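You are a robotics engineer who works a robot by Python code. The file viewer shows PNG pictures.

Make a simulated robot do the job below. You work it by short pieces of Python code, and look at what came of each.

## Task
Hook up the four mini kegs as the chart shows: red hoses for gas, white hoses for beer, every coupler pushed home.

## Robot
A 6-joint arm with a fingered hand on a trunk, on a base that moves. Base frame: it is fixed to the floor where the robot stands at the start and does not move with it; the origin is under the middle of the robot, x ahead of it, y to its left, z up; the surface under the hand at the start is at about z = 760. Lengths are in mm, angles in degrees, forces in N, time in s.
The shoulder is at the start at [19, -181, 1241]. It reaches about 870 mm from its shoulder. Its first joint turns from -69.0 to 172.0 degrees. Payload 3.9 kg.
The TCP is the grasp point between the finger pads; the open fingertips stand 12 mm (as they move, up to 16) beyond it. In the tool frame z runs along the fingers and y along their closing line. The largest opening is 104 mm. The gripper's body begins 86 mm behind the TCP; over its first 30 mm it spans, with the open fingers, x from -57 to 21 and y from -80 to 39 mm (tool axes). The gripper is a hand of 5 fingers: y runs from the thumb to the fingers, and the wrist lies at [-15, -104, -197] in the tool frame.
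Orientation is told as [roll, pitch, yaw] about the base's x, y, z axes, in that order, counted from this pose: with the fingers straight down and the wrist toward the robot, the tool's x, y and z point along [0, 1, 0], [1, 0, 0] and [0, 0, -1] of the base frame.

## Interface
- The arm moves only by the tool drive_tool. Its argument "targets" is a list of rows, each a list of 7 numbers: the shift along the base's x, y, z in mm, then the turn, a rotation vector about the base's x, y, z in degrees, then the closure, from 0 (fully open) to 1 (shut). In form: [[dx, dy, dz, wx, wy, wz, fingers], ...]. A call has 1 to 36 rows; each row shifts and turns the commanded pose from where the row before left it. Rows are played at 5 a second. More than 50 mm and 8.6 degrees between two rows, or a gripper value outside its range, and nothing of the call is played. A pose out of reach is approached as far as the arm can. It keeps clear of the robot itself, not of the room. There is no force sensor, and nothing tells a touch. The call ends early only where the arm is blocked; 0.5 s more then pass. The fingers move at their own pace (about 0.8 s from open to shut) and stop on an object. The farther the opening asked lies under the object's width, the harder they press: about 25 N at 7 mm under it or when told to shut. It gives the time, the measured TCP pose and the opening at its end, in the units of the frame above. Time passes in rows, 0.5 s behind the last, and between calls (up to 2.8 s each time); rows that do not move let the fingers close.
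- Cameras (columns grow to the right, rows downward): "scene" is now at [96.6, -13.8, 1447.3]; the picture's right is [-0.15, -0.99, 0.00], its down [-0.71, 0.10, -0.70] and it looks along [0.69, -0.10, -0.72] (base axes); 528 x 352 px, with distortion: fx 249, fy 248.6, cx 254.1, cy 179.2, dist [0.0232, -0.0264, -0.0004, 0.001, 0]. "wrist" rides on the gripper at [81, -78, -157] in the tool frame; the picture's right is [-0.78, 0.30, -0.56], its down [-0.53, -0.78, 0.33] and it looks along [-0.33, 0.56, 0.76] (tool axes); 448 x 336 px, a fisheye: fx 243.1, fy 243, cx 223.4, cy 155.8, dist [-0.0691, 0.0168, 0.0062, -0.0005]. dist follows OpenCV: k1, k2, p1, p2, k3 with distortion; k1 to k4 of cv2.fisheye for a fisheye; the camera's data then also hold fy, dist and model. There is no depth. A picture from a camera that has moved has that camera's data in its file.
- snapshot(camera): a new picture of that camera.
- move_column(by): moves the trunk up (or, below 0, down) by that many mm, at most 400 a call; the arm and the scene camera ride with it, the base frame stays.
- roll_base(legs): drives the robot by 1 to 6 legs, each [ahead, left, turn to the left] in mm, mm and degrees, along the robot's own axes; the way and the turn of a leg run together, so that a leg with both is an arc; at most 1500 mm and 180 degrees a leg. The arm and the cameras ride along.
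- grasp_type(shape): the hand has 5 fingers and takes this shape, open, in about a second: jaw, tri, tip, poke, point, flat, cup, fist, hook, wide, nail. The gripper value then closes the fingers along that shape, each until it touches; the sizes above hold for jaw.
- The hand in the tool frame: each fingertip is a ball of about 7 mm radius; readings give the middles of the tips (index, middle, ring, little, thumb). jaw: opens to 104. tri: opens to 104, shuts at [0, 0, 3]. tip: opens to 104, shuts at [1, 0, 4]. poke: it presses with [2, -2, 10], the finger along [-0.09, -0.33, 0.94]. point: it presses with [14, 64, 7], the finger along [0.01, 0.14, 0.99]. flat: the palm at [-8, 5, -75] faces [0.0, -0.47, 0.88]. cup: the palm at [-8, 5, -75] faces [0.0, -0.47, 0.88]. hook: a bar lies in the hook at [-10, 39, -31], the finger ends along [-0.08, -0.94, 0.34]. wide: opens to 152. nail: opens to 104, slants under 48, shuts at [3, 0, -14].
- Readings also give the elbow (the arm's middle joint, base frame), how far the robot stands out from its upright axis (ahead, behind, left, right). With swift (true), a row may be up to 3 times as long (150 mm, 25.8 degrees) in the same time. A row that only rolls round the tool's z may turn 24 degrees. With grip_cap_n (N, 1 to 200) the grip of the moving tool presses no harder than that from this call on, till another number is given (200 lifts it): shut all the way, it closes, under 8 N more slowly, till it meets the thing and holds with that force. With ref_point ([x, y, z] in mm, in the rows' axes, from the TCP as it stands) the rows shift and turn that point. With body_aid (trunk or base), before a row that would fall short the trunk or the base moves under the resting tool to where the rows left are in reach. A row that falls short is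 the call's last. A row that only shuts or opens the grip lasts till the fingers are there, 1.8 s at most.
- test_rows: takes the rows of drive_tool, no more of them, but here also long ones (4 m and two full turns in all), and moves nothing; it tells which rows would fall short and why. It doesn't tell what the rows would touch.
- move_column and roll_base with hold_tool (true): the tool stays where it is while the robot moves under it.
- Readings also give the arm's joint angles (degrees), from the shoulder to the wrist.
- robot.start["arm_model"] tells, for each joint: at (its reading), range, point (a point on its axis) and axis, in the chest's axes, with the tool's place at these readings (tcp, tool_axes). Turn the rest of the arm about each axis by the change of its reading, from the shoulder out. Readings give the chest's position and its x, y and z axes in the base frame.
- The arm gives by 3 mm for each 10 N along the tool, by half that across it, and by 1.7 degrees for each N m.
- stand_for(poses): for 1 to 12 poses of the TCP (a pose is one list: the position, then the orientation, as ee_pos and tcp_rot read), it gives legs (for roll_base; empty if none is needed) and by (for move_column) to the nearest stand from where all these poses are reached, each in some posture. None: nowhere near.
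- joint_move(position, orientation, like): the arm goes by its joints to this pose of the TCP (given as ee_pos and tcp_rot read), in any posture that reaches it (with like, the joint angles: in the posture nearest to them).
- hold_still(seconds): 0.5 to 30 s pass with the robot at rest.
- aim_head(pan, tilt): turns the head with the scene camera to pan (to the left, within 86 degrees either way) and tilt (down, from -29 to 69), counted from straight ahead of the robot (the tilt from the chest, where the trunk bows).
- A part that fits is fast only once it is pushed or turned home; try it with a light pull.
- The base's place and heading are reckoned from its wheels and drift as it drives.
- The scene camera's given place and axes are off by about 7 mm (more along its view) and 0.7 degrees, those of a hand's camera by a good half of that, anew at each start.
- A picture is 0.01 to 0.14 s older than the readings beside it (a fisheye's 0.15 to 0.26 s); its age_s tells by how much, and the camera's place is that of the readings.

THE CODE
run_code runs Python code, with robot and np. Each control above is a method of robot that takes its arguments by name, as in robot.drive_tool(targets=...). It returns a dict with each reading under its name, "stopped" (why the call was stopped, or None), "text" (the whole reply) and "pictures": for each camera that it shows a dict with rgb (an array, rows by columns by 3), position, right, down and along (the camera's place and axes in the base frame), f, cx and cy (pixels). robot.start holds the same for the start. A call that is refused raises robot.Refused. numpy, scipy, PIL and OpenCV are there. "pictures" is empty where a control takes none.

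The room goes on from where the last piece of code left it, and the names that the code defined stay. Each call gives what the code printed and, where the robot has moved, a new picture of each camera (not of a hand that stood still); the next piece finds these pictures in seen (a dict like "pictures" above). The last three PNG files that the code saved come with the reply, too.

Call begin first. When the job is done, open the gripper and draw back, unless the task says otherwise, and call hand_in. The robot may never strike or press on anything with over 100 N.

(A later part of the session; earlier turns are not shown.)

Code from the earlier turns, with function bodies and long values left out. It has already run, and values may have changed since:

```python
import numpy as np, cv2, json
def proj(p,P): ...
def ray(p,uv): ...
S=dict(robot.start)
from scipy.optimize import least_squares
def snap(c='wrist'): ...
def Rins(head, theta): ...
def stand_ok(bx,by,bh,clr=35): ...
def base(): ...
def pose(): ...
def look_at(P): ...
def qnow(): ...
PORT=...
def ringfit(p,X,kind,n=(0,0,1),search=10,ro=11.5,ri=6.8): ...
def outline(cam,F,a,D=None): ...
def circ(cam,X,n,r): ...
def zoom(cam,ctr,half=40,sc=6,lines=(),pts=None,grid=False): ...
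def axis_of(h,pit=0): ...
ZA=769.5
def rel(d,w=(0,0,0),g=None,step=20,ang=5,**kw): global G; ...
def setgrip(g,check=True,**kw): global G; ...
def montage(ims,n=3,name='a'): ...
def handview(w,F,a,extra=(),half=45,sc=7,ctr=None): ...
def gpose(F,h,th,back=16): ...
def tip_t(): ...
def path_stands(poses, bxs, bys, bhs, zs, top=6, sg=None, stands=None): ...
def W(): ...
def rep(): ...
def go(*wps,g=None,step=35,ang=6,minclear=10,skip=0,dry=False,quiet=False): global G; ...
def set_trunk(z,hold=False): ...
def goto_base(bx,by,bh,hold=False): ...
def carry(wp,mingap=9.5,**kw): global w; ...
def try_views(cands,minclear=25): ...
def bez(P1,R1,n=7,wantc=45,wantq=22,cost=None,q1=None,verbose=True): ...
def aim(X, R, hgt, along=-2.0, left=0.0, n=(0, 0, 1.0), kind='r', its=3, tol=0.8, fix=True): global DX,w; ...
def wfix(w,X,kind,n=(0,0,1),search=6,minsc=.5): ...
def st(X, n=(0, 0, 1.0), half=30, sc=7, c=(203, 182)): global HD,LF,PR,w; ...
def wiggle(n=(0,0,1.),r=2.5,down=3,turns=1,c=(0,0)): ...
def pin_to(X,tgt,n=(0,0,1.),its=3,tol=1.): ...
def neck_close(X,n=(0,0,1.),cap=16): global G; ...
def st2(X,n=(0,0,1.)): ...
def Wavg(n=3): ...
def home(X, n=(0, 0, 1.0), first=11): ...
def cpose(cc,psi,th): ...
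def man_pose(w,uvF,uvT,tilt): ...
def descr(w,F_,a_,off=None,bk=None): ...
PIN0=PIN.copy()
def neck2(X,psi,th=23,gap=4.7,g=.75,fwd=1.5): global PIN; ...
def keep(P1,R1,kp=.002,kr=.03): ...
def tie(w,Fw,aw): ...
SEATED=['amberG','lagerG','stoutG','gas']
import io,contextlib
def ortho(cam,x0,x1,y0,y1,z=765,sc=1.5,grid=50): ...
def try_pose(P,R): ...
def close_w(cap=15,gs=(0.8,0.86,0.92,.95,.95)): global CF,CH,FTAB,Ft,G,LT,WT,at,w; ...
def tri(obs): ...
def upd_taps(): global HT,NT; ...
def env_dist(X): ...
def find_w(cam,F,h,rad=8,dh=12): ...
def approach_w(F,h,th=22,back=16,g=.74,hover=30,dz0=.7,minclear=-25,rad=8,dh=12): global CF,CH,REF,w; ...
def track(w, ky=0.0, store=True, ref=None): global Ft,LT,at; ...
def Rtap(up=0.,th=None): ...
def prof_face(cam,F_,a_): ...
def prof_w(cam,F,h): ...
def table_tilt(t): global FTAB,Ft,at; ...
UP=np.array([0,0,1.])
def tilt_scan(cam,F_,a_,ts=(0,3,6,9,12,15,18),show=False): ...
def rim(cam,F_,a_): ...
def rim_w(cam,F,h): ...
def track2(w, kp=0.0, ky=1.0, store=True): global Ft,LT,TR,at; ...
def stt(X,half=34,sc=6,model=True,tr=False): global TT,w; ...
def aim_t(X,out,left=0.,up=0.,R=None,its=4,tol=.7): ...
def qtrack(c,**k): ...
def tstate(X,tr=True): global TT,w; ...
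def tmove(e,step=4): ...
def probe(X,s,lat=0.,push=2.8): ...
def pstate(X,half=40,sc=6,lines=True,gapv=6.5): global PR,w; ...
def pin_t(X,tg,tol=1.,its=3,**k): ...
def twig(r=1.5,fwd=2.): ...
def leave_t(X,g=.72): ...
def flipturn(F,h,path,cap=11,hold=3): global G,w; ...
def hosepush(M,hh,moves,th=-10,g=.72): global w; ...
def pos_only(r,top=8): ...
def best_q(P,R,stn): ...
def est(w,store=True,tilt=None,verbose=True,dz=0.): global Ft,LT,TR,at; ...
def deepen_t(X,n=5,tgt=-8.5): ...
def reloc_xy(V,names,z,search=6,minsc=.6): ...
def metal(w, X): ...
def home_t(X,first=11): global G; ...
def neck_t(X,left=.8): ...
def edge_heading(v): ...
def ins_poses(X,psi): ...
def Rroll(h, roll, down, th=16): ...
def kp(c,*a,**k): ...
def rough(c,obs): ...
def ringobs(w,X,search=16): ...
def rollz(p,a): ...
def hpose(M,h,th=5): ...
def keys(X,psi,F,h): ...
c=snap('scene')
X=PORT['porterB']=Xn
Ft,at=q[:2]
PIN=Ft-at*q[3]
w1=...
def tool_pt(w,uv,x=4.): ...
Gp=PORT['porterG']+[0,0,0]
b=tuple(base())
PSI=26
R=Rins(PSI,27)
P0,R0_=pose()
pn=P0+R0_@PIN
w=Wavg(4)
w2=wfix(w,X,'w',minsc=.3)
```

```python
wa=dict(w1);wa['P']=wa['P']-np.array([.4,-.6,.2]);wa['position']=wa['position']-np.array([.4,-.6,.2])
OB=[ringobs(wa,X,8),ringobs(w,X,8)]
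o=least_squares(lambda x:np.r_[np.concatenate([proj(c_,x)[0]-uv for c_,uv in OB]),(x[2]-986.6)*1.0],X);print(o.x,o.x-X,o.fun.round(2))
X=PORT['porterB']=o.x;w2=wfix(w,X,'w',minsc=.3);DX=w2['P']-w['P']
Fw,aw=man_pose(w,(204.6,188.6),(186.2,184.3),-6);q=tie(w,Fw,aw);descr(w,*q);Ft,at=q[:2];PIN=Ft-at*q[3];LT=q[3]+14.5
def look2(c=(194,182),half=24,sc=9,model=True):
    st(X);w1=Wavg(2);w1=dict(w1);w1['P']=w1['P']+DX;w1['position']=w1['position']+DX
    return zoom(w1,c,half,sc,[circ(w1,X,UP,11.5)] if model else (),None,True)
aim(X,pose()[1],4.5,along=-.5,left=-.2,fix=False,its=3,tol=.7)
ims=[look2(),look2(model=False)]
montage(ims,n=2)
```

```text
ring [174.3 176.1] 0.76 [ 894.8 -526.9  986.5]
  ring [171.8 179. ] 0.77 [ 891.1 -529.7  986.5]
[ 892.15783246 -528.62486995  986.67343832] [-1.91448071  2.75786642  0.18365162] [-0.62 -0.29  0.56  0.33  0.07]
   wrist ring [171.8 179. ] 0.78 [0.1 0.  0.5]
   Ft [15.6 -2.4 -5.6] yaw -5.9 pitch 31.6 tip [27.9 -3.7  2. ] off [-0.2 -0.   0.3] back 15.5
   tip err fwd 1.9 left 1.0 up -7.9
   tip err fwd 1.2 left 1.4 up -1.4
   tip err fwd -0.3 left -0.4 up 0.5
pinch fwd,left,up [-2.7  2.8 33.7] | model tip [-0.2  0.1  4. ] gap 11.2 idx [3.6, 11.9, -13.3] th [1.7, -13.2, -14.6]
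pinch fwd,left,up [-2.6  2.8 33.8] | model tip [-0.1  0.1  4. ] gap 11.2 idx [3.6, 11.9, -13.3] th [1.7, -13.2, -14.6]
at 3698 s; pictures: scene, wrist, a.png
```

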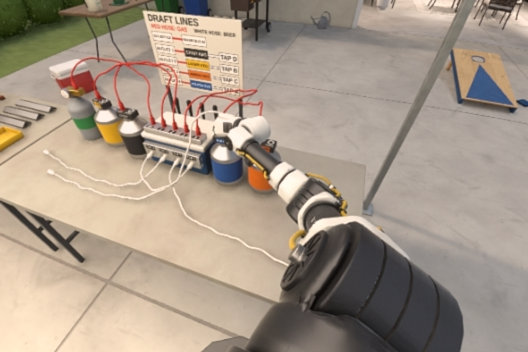

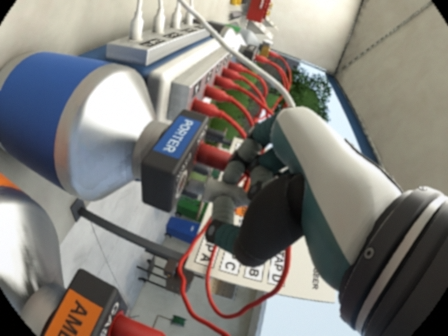

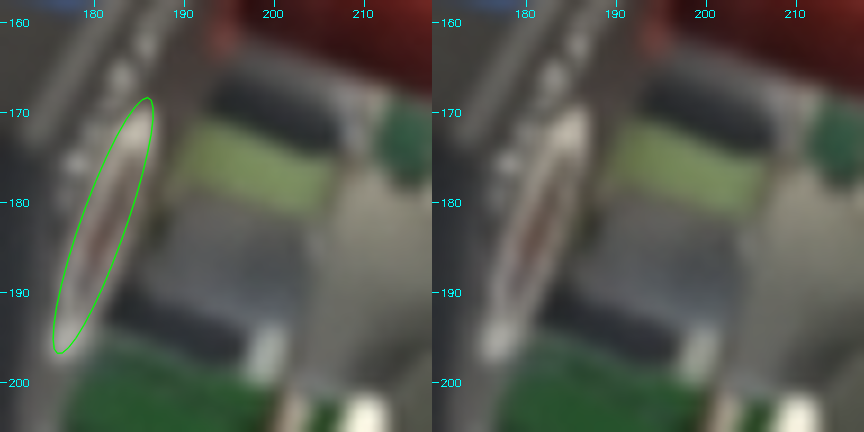

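```python
ims=[]
for dz in (5,2.5):
    rel([0,0,-dz],step=3);ims.append(look2(model=False))
montage(ims,n=2)
```

```text
pinch fwd,left,up [-2.   1.3 28.9] | model tip [ 0.4 -1.4 -0.8] gap 11.2 idx [3.6, 11.9, -13.3] th [1.7, -13.2, -14.6]
pinch fwd,left,up [-3.1  3.2 28.3] | model tip [-0.6  0.5 -1.4] gap 10.8 idx [3.6, 11.9, -13.3] th [0.6, -12.9, -14.7]
at 3702 s; pictures: scene, wrist, a.png
```

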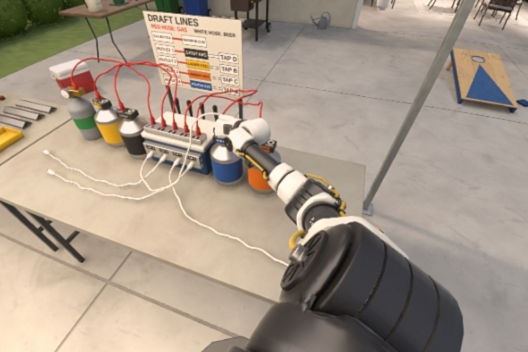

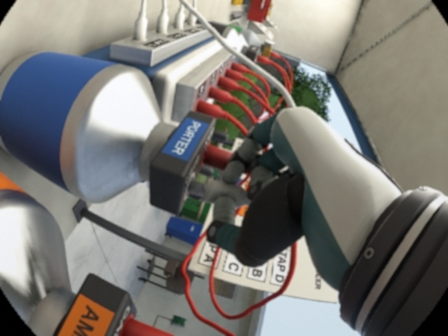

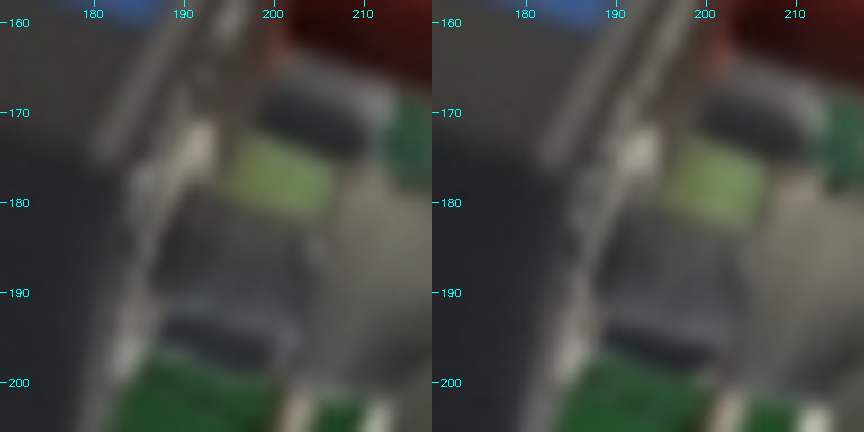

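```python
ims=[]
rel(HD*2.5+LF*-2.5+[0,0,-.5],step=2);ims.append(look2(model=False))
wiggle(r=1.5,down=1.5);ims.append(look2(model=False))
montage(ims,n=2)
```

```text
pinch fwd,left,up [-0.2  0.1 27.4] | model tip [ 2.2 -2.5 -2.4] gap 10.8 idx [3.6, 11.9, -13.3] th [1.3, -12.3, -16.0]
pinch fwd,left,up [-0.9  0.  24.7] | model tip [ 1.6 -2.6 -5.1] gap 10.3 idx [2.6, 12.9, -13.6] th [2.3, -12.8, -14.9]
at 3707 s; pictures: scene, wrist, a.png
```

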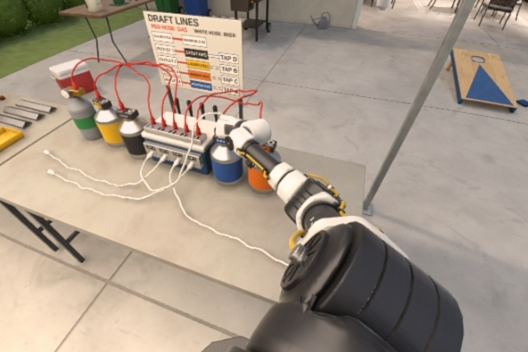

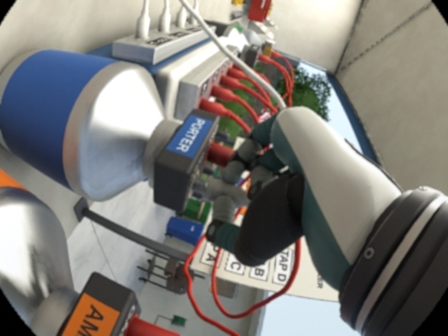

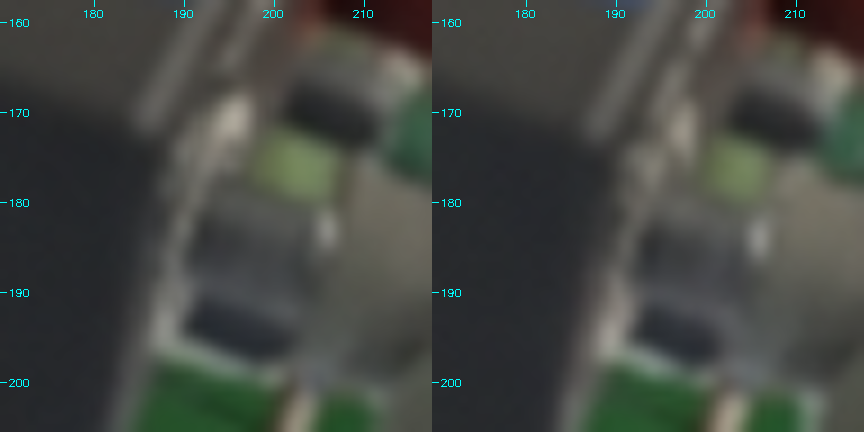

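```python
ims=[]
for i in range(3):
    rel(-HD*PR[0]*.5-LF*PR[1]*.5+[0,0,-2.5],step=2);ims.append(look2(model=False,c=(200,182)))
    if PR[2]-LT<-8.6: break
montage(ims,n=3)
```

```text
pinch fwd,left,up [-0.4  0.  24.5] | model tip [ 2.  -2.6 -5.3] gap 10.4 idx [2.6, 12.9, -13.6] th [2.3, -12.8, -14.9]
pinch fwd,left,up [-0.3  0.4 23.6] | model tip [ 2.3 -2.1 -6.1] gap 10.4 idx [2.6, 12.9, -13.6] th [1.6, -12.1, -16.2]
pinch fwd,left,up [-0.6  1.2 22.6] | model tip [ 2.1 -1.3 -7.1] gap 10.7 idx [5.6, 12.9, -13.9] th [1.6, -12.1, -16.2]
at 3712 s; pictures: scene, wrist, a.png
```

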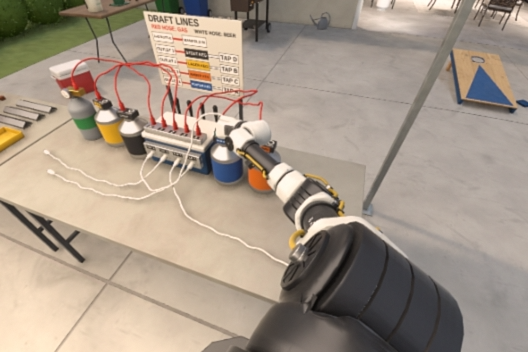

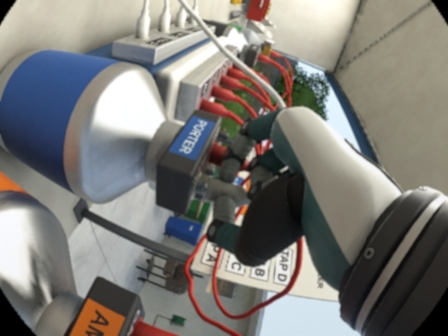

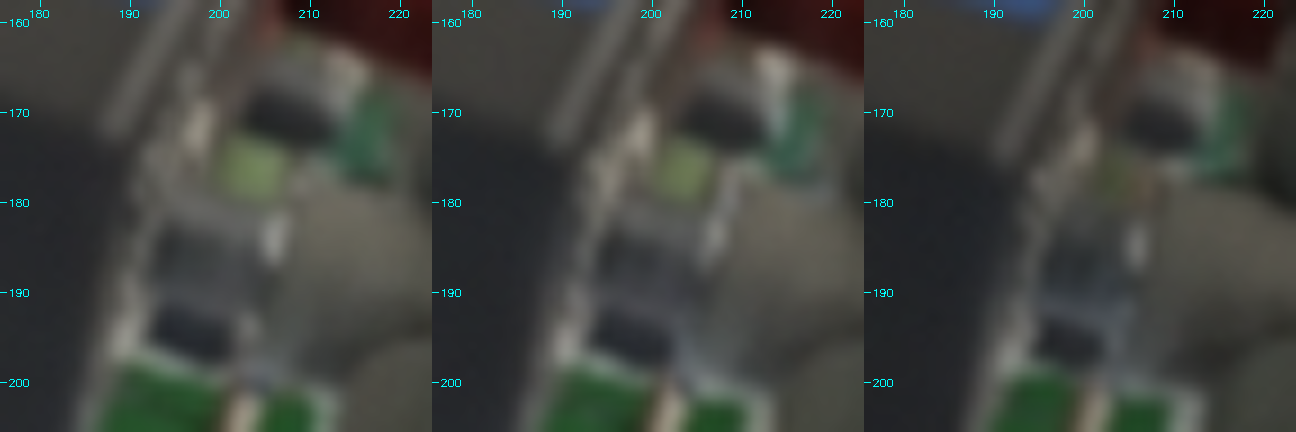

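```python
rel([0,0,2],step=2);wiggle(r=1.8,down=1,c=(.8,-1.));ims=[look2(model=False,c=(200,182))]
ims.append(cv2.resize(zoom(W(),(220,170),40,6),(432,432)))
montage(ims,n=2)
```

```text
pinch fwd,left,up [-0.3 -1.  19.9] | model tip [ 2.2 -3.7 -9.9] gap 11.1 idx [2.9, 12.6, -14.9] th [5.9, -13.0, -13.7]
at 3717 s; pictures: scene, wrist, a.png
```

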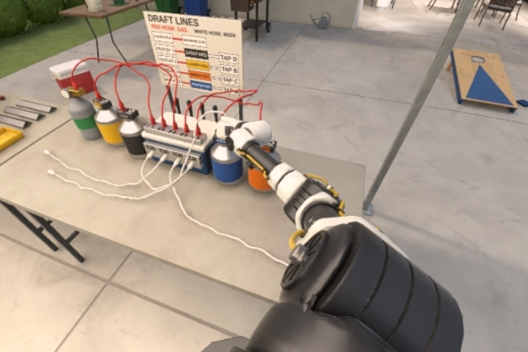

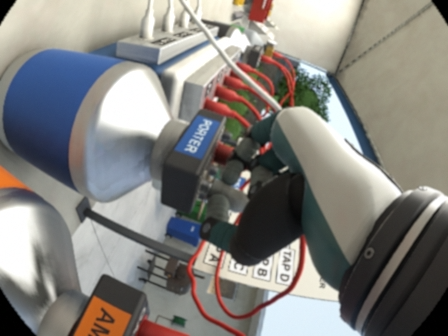

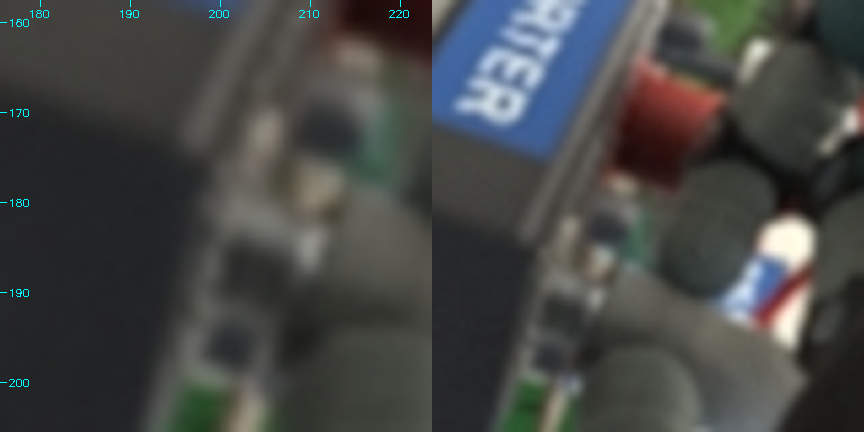

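```python
rel([0,0,3],step=3)
ims=neck2(X,34,th=24,gap=5.6,g=.79,fwd=1.2)
w=W();w=dict(w);w['P']=w['P']+DX;w['position']=w['position']+DX
ims.append(zoom(w,(210,186),36,6,outline(w,X+UP*5.7,-UP),None,True))
montage(ims,n=2)
```

```text
pinch fwd,left,up [ 1.  -1.2 34.3] | model tip [ 6.2 -4.6  4.9] gap 21.9 idx [2.9, 18.1, -13.4] th [2.9, -19.5, -14.8]
pinch fwd,left,up [ 1.4  0.4 38.5] | model tip [ 6.7 -3.   9.1] gap 21.9 idx [2.9, 18.1, -13.4] th [2.9, -19.5, -14.8]
at 3722 s; pictures: scene, wrist, a.png
```

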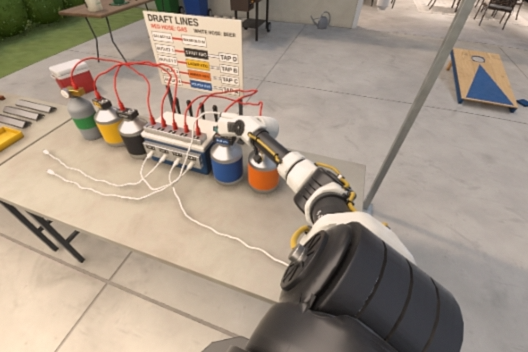

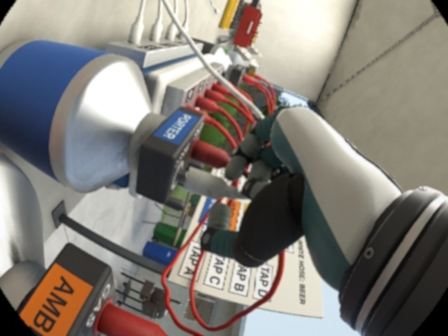

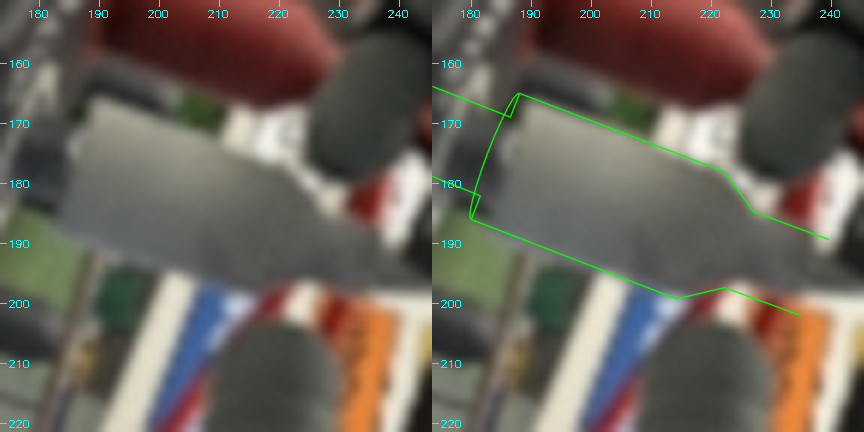

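```python
rel([0,0,1.5]);ims=[neck_close(X,cap=13)]
ims+=home(X,first=12)
montage(ims,n=4)
```

```text
pinch fwd,left,up [-0.1  1.  41.3] | model tip [ 5.2 -2.4 11.9] gap 10.9 idx [4.3, 11.7, -14.9] th [1.5, -12.6, -14.7]
pinch fwd,left,up [ 0.5 -0.1 34.6] | model tip [ 5.8 -3.3  5.2] gap 11.5 idx [3.4, 12.7, -12.0] th [0.9, -13.0, -16.0]
pinch fwd,left,up [-0.2 -0.9 32.3] | model tip [ 5.1 -4.1  2.9] gap 11.6 idx [2.5, 13.5, -14.1] th [2.8, -14.1, -16.1]
pinch fwd,left,up [-0.8  0.2 26.7] | model tip [ 4.4 -3.1 -2.7] gap 12.3 idx [4.4, 13.5, -14.6] th [4.9, -14.4, -14.9]
at 3732 s; pictures: scene, wrist, a.png
```

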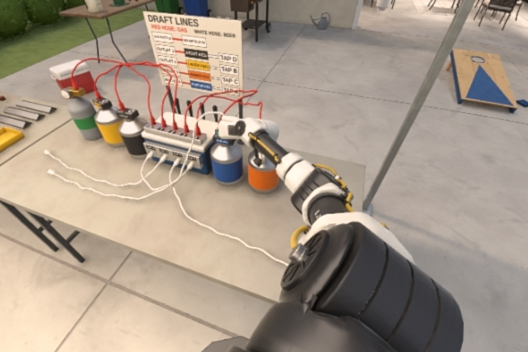

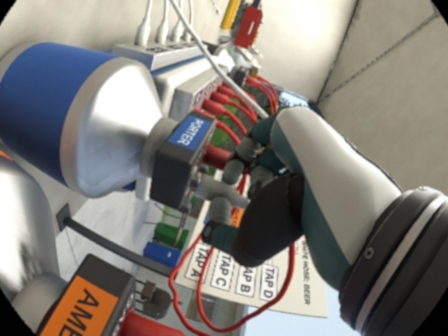

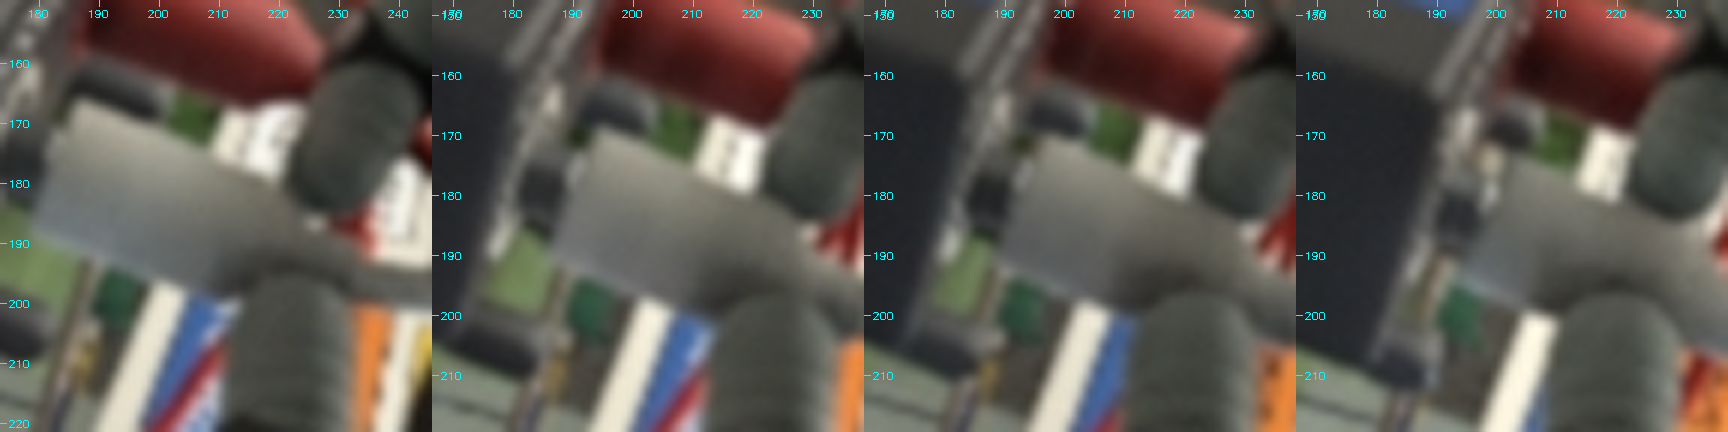

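```python
rel([0,0,3],step=3);setgrip(.8)
ims=[pin_to(X,(.3,-.3,39),tol=1.)]
ims.append(neck_close(X,cap=17))
rel([0,0,-8],step=4);ims.append(st2(X))
wiggle(r=1.5,down=3,c=np.clip(-(PR[:2]-[.3,-.5])*.6,-2,2));ims.append(st2(X))
montage(ims,n=4)
```

```text
pinch fwd,left,up [ 1.5  1.8 27.1] | model tip [ 6.6 -1.5 -2.4] gap 20.9 idx [2.6, 17.5, -14.4] th [3.3, -18.6, -15.3]
pinch fwd,left,up [-0.4 -0.9 37.9] | model tip [ 4.7 -4.2  8.5] gap 20.9 idx [2.6, 17.5, -14.4] th [3.3, -18.6, -15.3]
pinch fwd,left,up [ 1.2  0.7 39.6] | model tip [ 6.3 -2.7 10.2] gap 20.9 idx [2.6, 17.5, -14.4] th [3.3, -18.6, -15.3]
pinch fwd,left,up [ 1.   0.9 40.2] | model tip [ 6.2 -2.5 10.8] gap 9.9 idx [3.3, 12.1, -14.1] th [1.6, -13.3, -15.5]
pinch fwd,left,up [ 0.1  0.6 39.4] | model tip [ 5.5 -2.6 10. ] gap 9.8 idx [3.6, 12.4, -12.7] th [0.5, -12.0, -16.2]
pinch fwd,left,up [ 0.3 -0.6 33.9] | model tip [ 5.6 -3.9  4.5] gap 9.5 idx [3.6, 12.4, -12.7] th [1.4, -11.2, -15.8]
at 3744 s; pictures: scene, wrist, a.png
```

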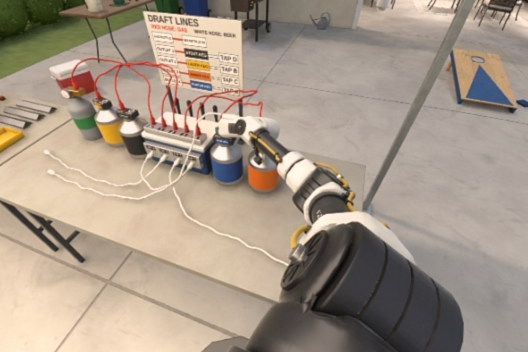

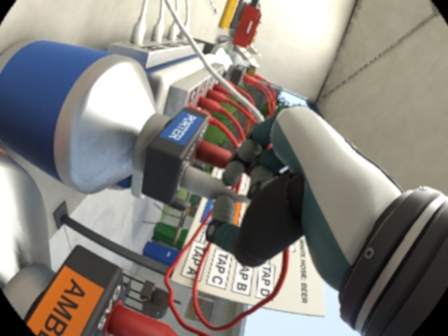

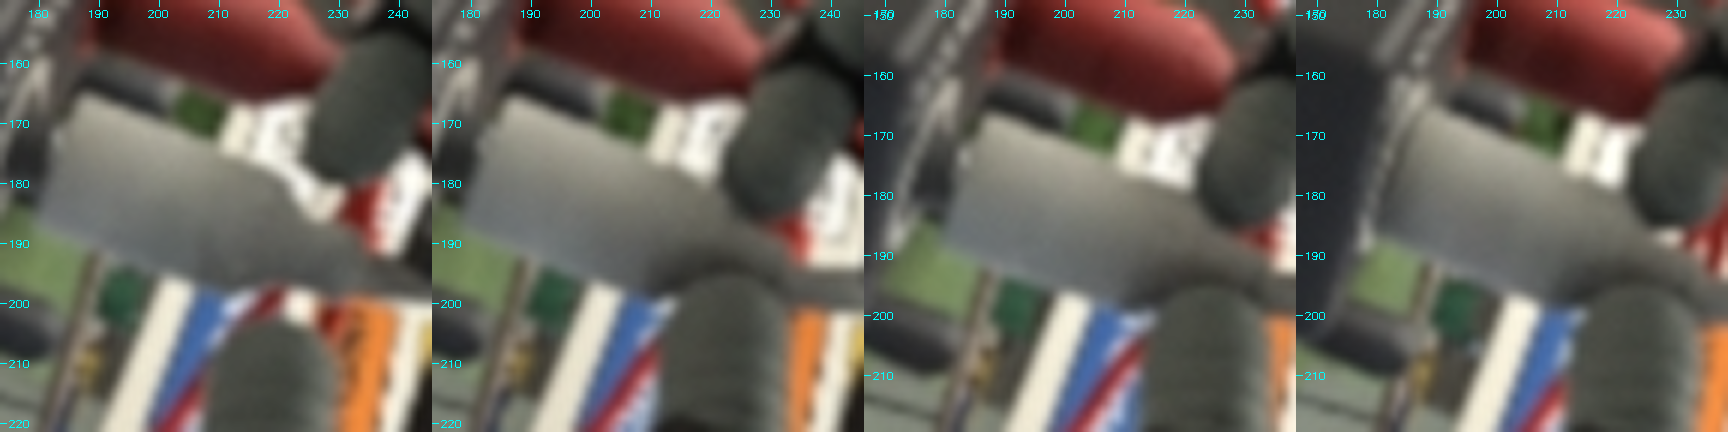

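```python
wiggle(r=1.,down=2.5);ims=[st2(X)]
rel([0,0,6],step=4);setgrip(.79);R=pose()[1]
rel(-R[:,2]*25+[0,0,4],step=8);w=Wavg(2);w=dict(w);w['P']=w['P']+DX;w['position']=w['position']+DX
ims.append(zoom(w,proj(w,X+UP*15)[0],36,6));ims.append(zoom(w,proj(w,X+UP*15)[0],36,6,outline(w,X,-UP)))
montage(ims,n=3)
```

```text
pinch fwd,left,up [-1.7 -1.1 30.5] | model tip [ 3.6 -4.4  1.1] gap 11.9 idx [1.9, 11.2, -15.5] th [1.8, -14.2, -15.5]
at 3750 s; pictures: scene, wrist, a.png
```

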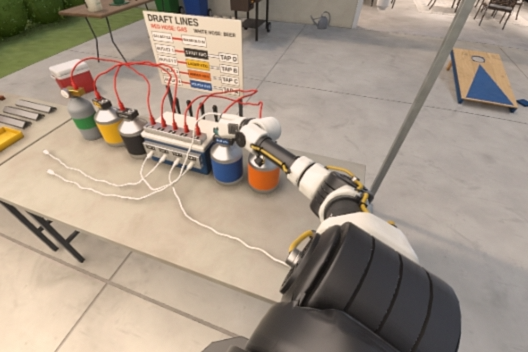

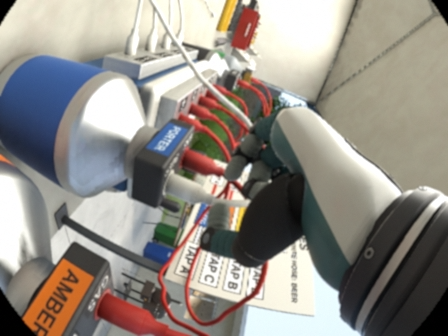

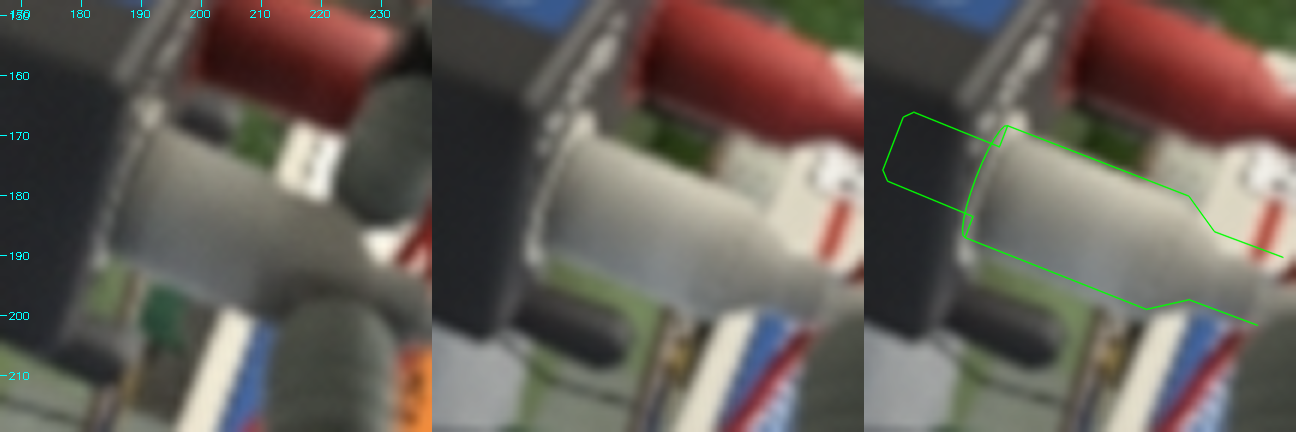

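```python
SEATED+=['porterG','porterB']
rel(-axis_of(50)*55+[0,0,8],step=12)
P1,R1=cpose((740,-760,1000),5,45);r=try_pose(P1,R1);print(r)
go(*bez(P1,R1,4,q1=r[1],cost=keep(P1,R1),verbose=False),minclear=10)
c=snap('scene');montage([zoom(c,(205,175),95,5)],n=1)
```

```text
(-99, None)
Traceback (most recent call last):
  File "code640", line 4, in <module>
    go(*bez(P1,R1,4,q1=r[1],cost=keep(P1,R1),verbose=False),minclear=10)
        ~~~^^^^^^^^^^^^^^^^^^^^^^^^^^^^^^^^^^^^^^^^^^^^^^^^
  File "code141", line 13, in bez
    qs=[q for q in ik(P1,R1) if np.sign(q[5])==np.sign(q0[5])];assert qs,'no ik'
                                                                      ^^
AssertionError: no ik
at 3752 s; pictures: scene, wrist
```

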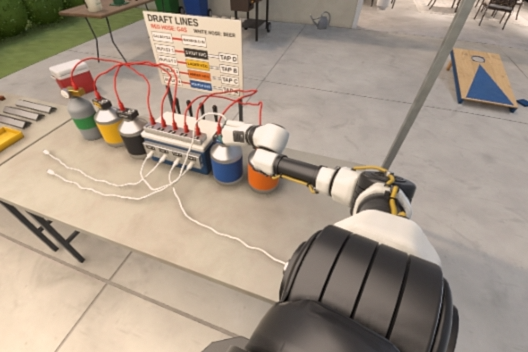

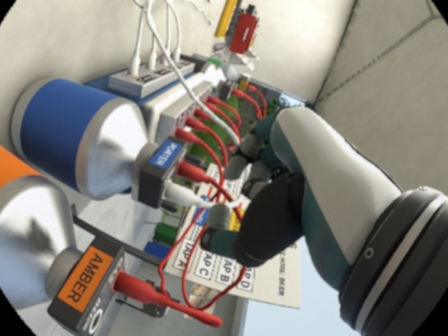

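```python
X=PORT['amberB'];print(X,PORT['amberG']-X)
F1=np.array([635,-1000,ZA])
sts=[(bx,by,bh,z) for bx in (120,160,200,240,280) for by in range(-1350,-900,50) for bh in (68,76,84,92) for z in (1290,1340) if stand_ok(bx,by,bh)]
def keys2(X,psi,F,h):
    return [gpose(F,h,16),kp((F[0]+8,F[1]+40,815),h,25,5),kp((F[0]+40,F[1]+80,855),-75,65,10),kp(X+[-205,-165,-82],-75,100,25),kp(X+[-160,-110,-37],-78,106,45),kp(X+[-115,-55,15],-78,106,68),cpose(X+[-65,-28,48],psi-8,10),cpose(X+[-10,-3,45],psi,27),cpose(X+[0,0,28],psi+6,25)]
for h_ in (-64,-80):
    print(h_)
    with contextlib.redirect_stdout(io.StringIO()): r=path_stands(keys2(X,20,F1,h_),0,0,0,0,sg=-1,stands=sts)
    print(*[x for x in r if x[3][5]<0][:5],sep='\n')
```

```text
[ 926.56987871 -682.34298923  987.52567135] [-6.31477286 41.46292328  0.20236637]
-64
(11, (240, -1200, 92, 1340), [-1, 31, 0, 76, 57, -109, -114], [9, 49, 0, 66, 18, -15, -41])
(11, (200, -1100, 84, 1290), [-14, 42, 0, 95, 68, -109, -111], [-3, 61, 0, 80, 25, -14, -35])
(10, (280, -1300, 92, 1340), [21, 20, 0, 54, 42, -110, -120], [35, 35, 0, 46, 19, -18, -65])
(10, (200, -1200, 92, 1290), [-4, 42, 0, 84, 69, -110, -110], [11, 57, 0, 67, 35, -18, -52])
(10, (240, -1250, 92, 1340), [11, 27, 0, 63, 50, -110, -119], [25, 43, 0, 54, 29, -18, -65])
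-80
(18, (200, -1200, 92, 1290), [-7, 47, 0, 82, 81, -100, -100], [11, 57, 0, 67, 35, -18, -52])
(18, (240, -1200, 92, 1290), [-10, 45, 0, 89, 80, -99, -94], [5, 57, 0, 74, 17, -20, -32])
(17, (240, -1250, 92, 1340), [8, 32, 0, 64, 62, -103, -107], [25, 43, 0, 54, 29, -18, -65])
(17, (280, -1250, 92, 1340), [5, 29, 0, 72, 61, -103, -101], [19, 41, 0, 63, 13, -20, -48])
(16, (280, -1300, 92, 1340), [17, 25, 0, 57, 54, -104, -106], [35, 35, 0, 46, 19, -18, -65])
at 3752 s; pictures: none, as the robot has not moved
```

```python
P1,R1=gpose(np.array([600,-820,ZA]),-88,12);P1=P1+[0,0,60];r=try_pose(P1,R1);print(r)
wp=bez(P1,R1,8,q1=r[1],verbose=False,cost=lambda p,r:.01*(np.maximum(p[:,0]-830,0)**2).sum());print([p.round().tolist() for p,r in wp])
go(*wp,minclear=15,step=45,ang=8)
goto_base(215,-1200,91);set_trunk(1300,hold=True);look_at([780,-750,850]);w=Wavg(2);print(w['P'])
c=snap('scene');montage([ortho(w,540,740,-1080,-830,769,3),zoom(c,proj(c,X)[0]+[-15,0],50,6,[circ(c,PORT[k],UP,11.5) for k in ('porterB','amberB')])],n=2)
```

```text
(np.float64(18.669210059258134), array([  -2.53949129,   43.7828774 ,    0.        ,   83.35433999,
         78.23648189, -101.33078994,  -97.87080308]))
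bez clear 57.0 qual 9.0
[[810.0, -591.0, 1003.0], [771.0, -616.0, 970.0], [737.0, -644.0, 939.0], [710.0, -671.0, 909.0], [685.0, -699.0, 879.0], [661.0, -729.0, 850.0], [632.0, -764.0, 826.0], [599.0, -805.0, 814.0]]
go 17 {'ok': True, 'margin': 14, 'clear': (52, 'porter', 0), 'dq': 10, 'q': [-2, 44, 0, 83, 78, -101, -98]}
base [214.9, -1193.4, 91.0] None []
trunk 1299.9 None []
[ 625.70983372 -946.65140906  814.4760231 ]
at 3764 s; pictures: scene, wrist, a.png
```

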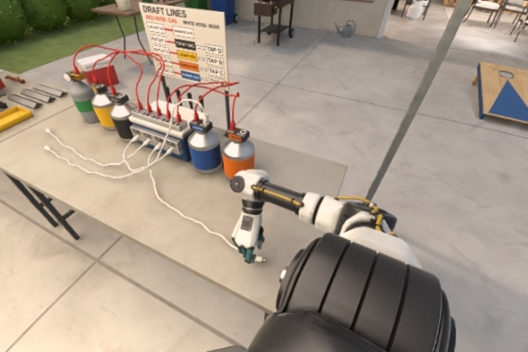

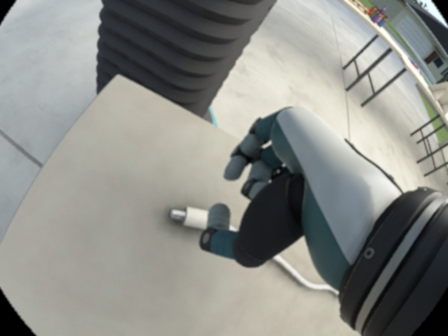

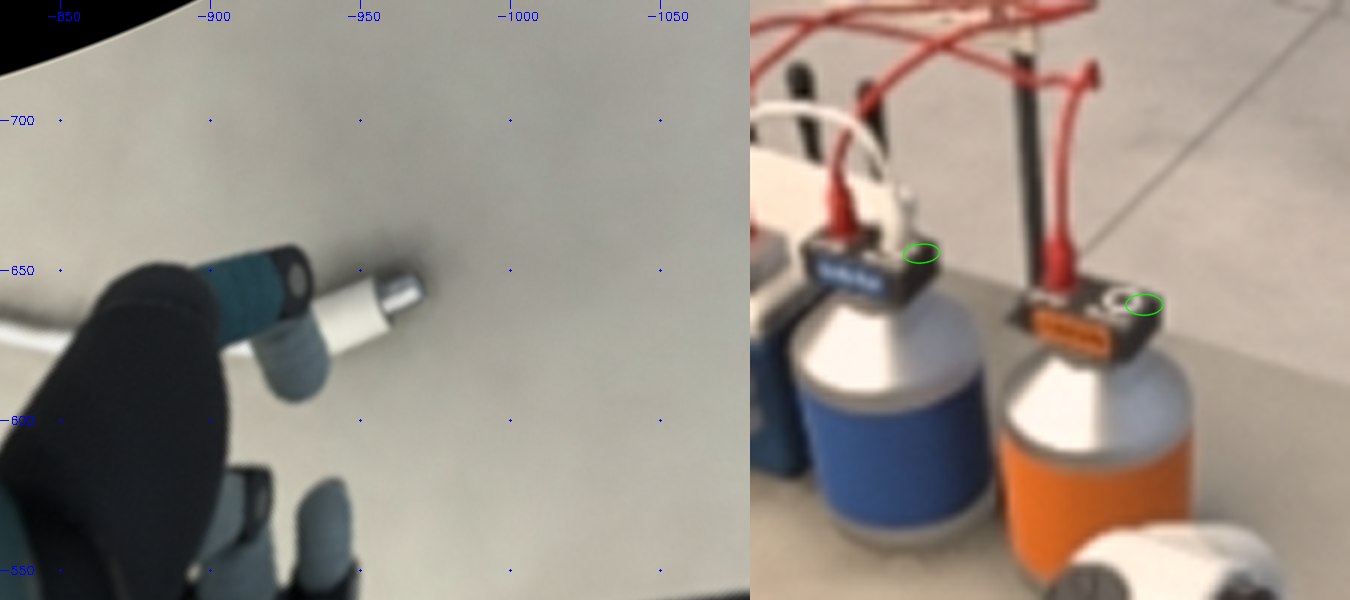

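```python
F,h,sc=find_w(w,np.array([639,-957,ZA]),-70,4,6)
P1,R1=cpose(X+[0,6,75]-axis_of(12)*55,12,32);r=try_pose(P1,R1);print(r)
wp=bez(P1,R1,7,q1=r[1],verbose=False);go(*wp,minclear=15,step=45,ang=8)
V=[Wavg(2)];OB=[ringobs(V[0],X,18)];X=PORT['amberB']=ringfit(V[0],X,'w',(0,0,1),18)[2]
V+=try_views([cpose(X+[0,0,80]-axis_of(0)*60+[0,-10,0],0,56),cpose(X+[0,0,80]-axis_of(25)*50+[0,-10,0],28,42),cpose(X+[0,0,60]-axis_of(20)*35,20,30)],minclear=10)
OB=[ringobs(v,X,6) for v in V];Xn,e=tri(OB);print(Xn,e)
montage([zoom(v,proj(v,Xn)[0],30,7,[circ(v,Xn,UP,11.5)]) for v in V],n=4)
```

```text
find_w [ 638.4 -956.8  769.5] -70.6 0.89 -> [ 639.2 -957.6  769.5] -68.4 0.45 0.71
(np.float64(30.201299674096717), array([  9.87745075,  54.44300036,   0.        ,  85.25717703,
         9.20889518, -45.24893014, -18.82905159]))
bez clear 46.0 qual 21.0
go 18 {'ok': True, 'margin': 19, 'clear': (43, 'c_amberG', 0), 'dq': 7, 'q': [11, 54, 0, 84, 9, -45, -20]}
  ring [148.8 193.3] 0.89 [ 922.4 -680.8  987.5]
skip view {'ok': False, 'at': array([ 888., -705., 1060.]), 'q': array([-16.,  84.,   0.,  88.,  48., -21., -19.]), 'e': np.float64(6.843439004515832)}
  ring [148.8 193.3] 0.89 [ 922.4 -680.8  987.5]
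  ring [181.2 206.9] 0.91 [ 923.6 -678.9  987.5]
  ring [159.6 185.5] 0.81 [ 922.9 -680.3  987.5]
[ 925.05875288 -678.59415936  986.48393532] [np.float64(0.5), np.float64(0.3), np.float64(0.3)]
at 3773 s; pictures: scene, wrist, a.png
```

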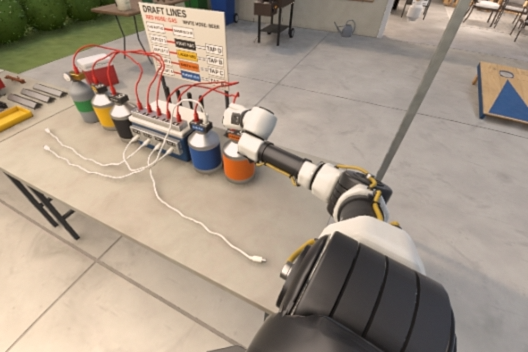

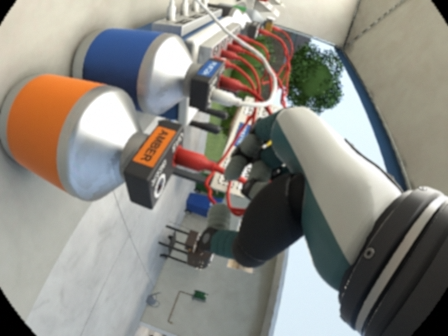

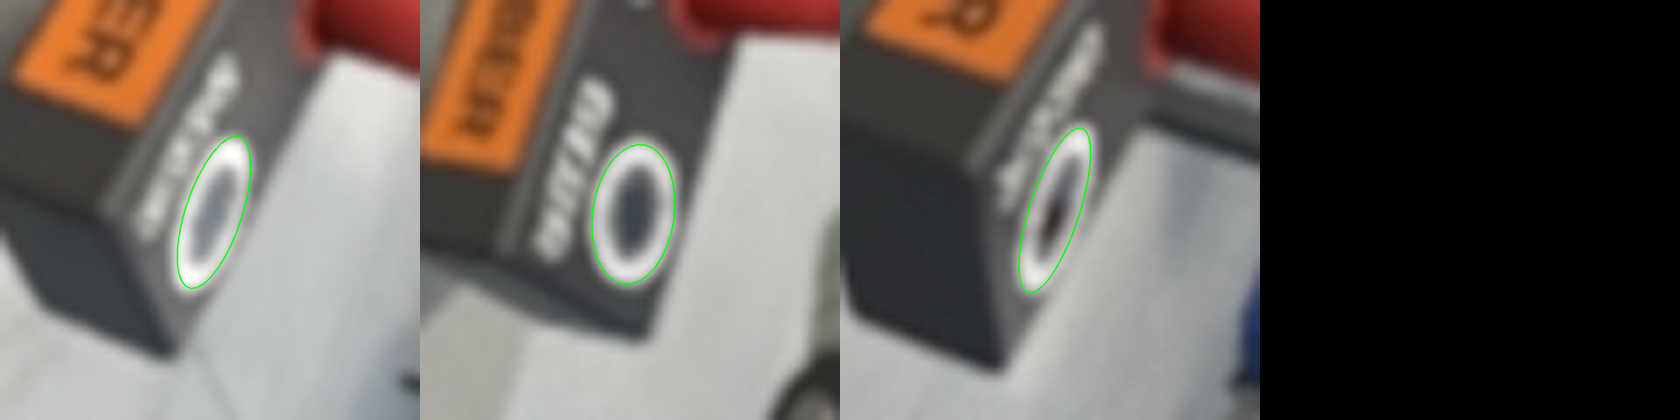

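```python
d=Xn-np.array([926.57,-682.34,987.5]);d[2]=0
for k in PORT: PORT[k]=PORT[k]+d
X=PORT['amberB']=Xn
KS=keys2(X,22,F,h);b=base()
for s in [tuple(b)+(S['chest position'][2],),tuple(b)+(1250,),tuple(b)+(1340,)]:
    print(np.round(s),[int(best_q(P,R,s)[0]) for P,R in KS],[np.round(best_q(*KS[k],s)[1]).astype(int).tolist() for k in (0,7,8) if best_q(*KS[k],s)[1] is not None])
montage([zoom(V[1],(190,170),70,5,[circ(V[1],PORT['amberG'],UP,11.5),circ(V[1],X,UP,11.5)])],n=1)
```

```text
[  215. -1193.    91.  1301.] [8, 18, 23, 42, 46, 51, 31, 25, 18] [[6, 36, 0, 73, 63, -111, -110], [10, 55, 0, 73, 19, -25, -35], [11, 55, 0, 69, 35, -18, -54]]
[  215. -1193.    91.  1250.] [7, 18, 15, 34, 39, 47, 26, 22, 20] [[1, 43, 0, 86, 75, -112, -100], [7, 63, 0, 80, 22, -29, -29], [7, 63, 0, 76, 33, -21, -43]]
[  215. -1193.    91.  1340.] [12, 20, 31, 43, 49, 53, 26, 20, 15] [[11, 31, 0, 59, 54, -107, -118], [12, 50, 0, 67, 18, -21, -40], [14, 50, 0, 63, 40, -15, -65]]
at 3773 s; pictures: a.png
```

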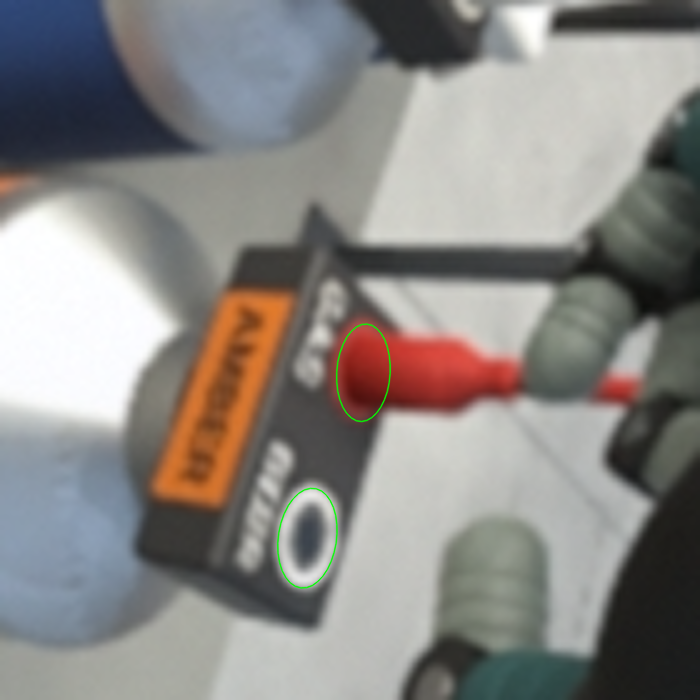

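```python
P1,R1=gpose(F,h-3,11);P1=P1+[0,0,35];r=try_pose(P1,R1);print(r)
wp=bez(P1,R1,7,q1=r[1],verbose=False,wantc=35);go(*wp,minclear=10,step=45,ang=8);w=Wavg(2)
F,h,sc=find_w(w,F,h,4,6)
ims,ok=approach_w(F,h,th=13,rad=2,dh=6,minclear=-5,hover=20,dz0=.3);print(ok,qnow().round())
montage(ims,n=3)
```

```text
(np.float64(15.036184480949515), array([  -1.53829413,   44.55844466,    0.        ,   85.04576475,
         77.42615006, -104.96381552, -102.48067812]))
bez clear 34.0 qual 15.0
go 17 {'ok': True, 'margin': 10, 'clear': (34, 'amber', 2), 'dq': 7, 'q': [-1, 45, 0, 84, 77, -105, -103]}
  find_w [ 637.5 -957.3  769.5] -68.8 0.87 -> [ 638.6 -958.   769.5] -66.9 0.44 0.71
  find_w [ 636.8 -957.6  769.5] -67.0 0.82 -> [ 637.8 -957.5  769.5] -67.5 0.62 0.65
  match [ 638.3 -958.1  769.5] -68.6 0.95
  match [ 638.5 -957.7  769.5] -69.4 0.93
  rest [-0.4 -0.8 -0.5]
True [   4.   37.    0.   76.   64. -111. -113.]
at 3782 s; pictures: scene, wrist, a.png
```

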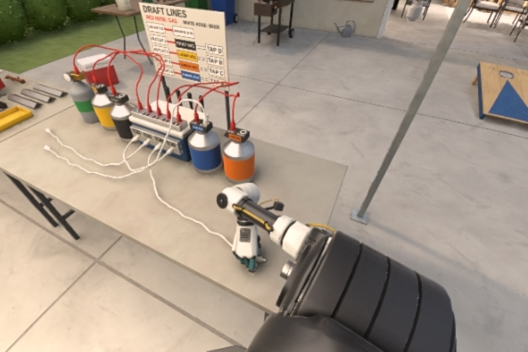

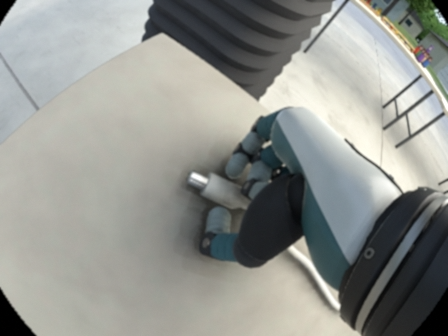

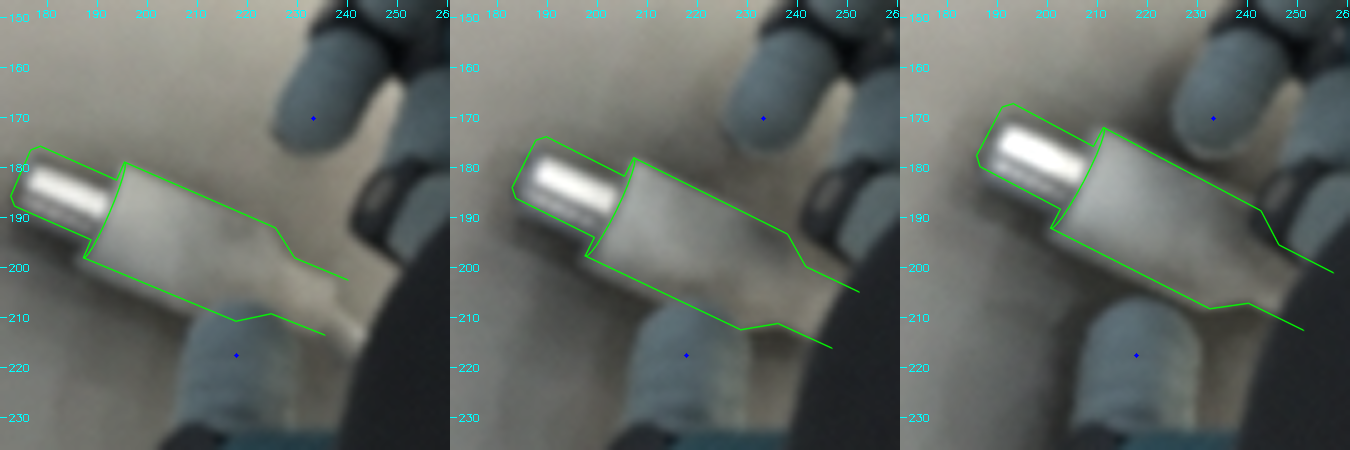

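```python
PIN=PIN0.copy()
ims=[cv2.resize(close_w(16),(420,420))]
rel(np.array([0,0,10.])-axis_of(h)*6,(0,0,-3),step=6)
PSI=20;KS=keys2(X,PSI,F,-73)
print([int(try_pose(*p)[0]) for p in KS])
SEATED.remove('amberG')
ims+=carry(KS[1:5],mingap=10.5)
montage(ims,n=3)
```

```text
closed [ 18.5   1.7 -10.9] yaw 2.1 pitch 13.1 0.93 L 30.5 [[3.4, 13.3, -13.9], [3.2, -13.0, -16.3]] 12.2
[10, 18, 23, 42, 46, 51, 33, 26, 18]
[ 650. -915.  801.] 12.2 [[3.4, 13.3, -13.9], [3.2, -13.0, -16.3]]
[ 691. -874.  846.] 12.3 [[3.4, 13.3, -13.9], [3.2, -13.0, -16.3]]
[ 734. -841.  906.] 12.3 [[3.4, 13.3, -13.9], [3.2, -13.0, -16.3]]
[ 780. -788.  950.] 12.3 [[3.4, 13.3, -13.9], [3.2, -13.0, -16.3]]
at 3797 s; pictures: scene, wrist, a.png
```

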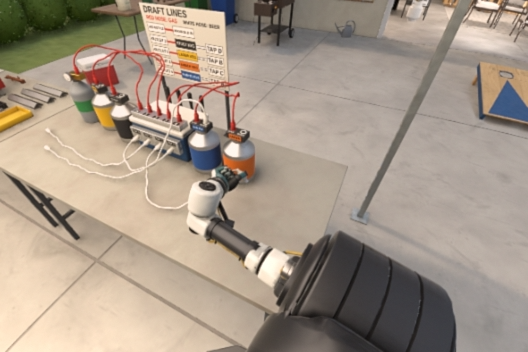

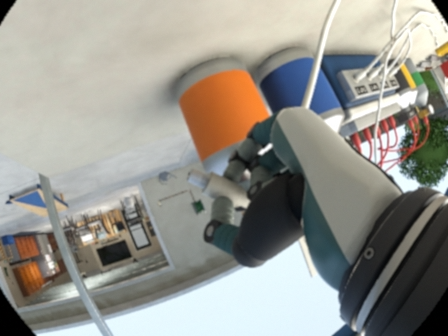

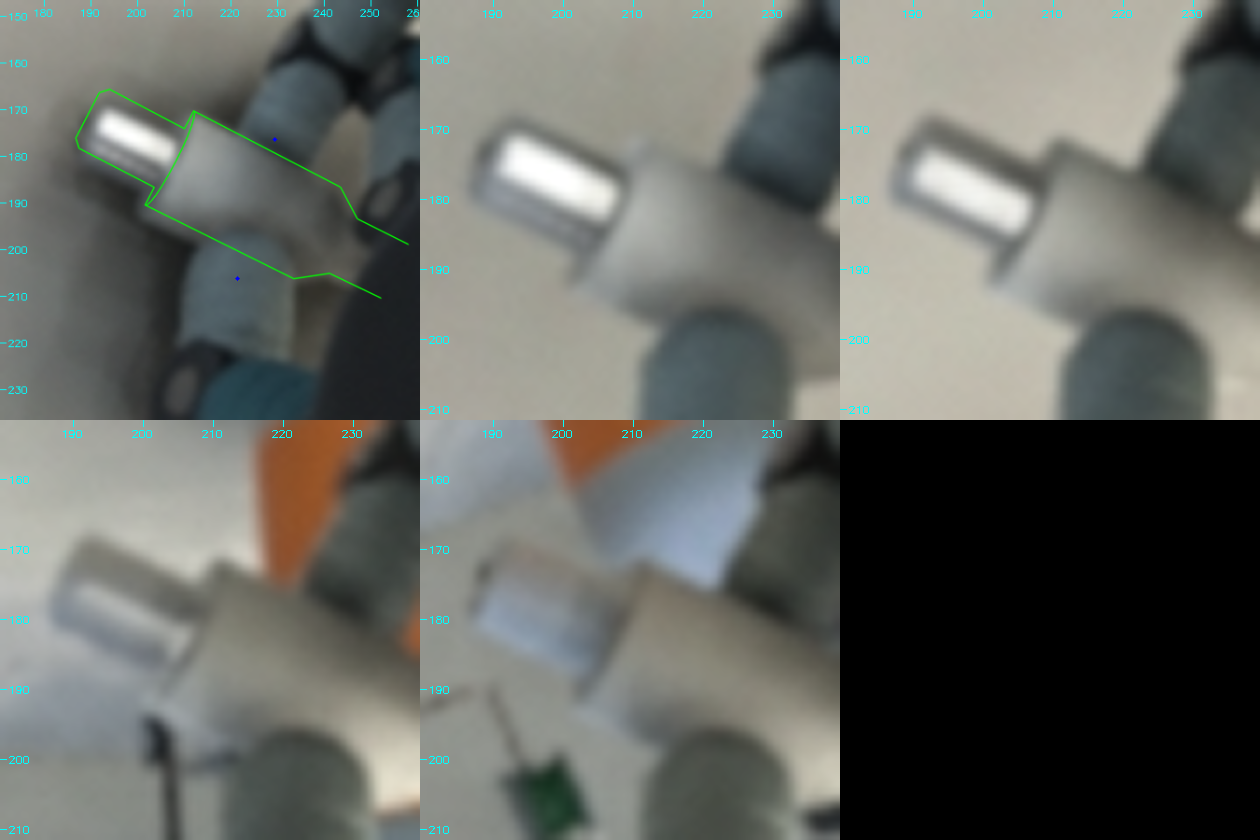

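```python
ims=carry(KS[5:7],mingap=10.5)
w=Wavg(2);ims.append(cv2.resize(handview(w,w['P']+w['R']@Ft,w['R']@at,sc=5),(420,420)))
montage(ims,n=3)
```

```text
[ 825. -735. 1003.] 12.3 [[3.4, 13.3, -13.9], [3.2, -13.0, -16.3]]
[ 875. -703. 1033.] 12.3 [[3.4, 13.3, -13.9], [3.2, -13.0, -16.3]]
at 3802 s; pictures: scene, wrist, a.png
```

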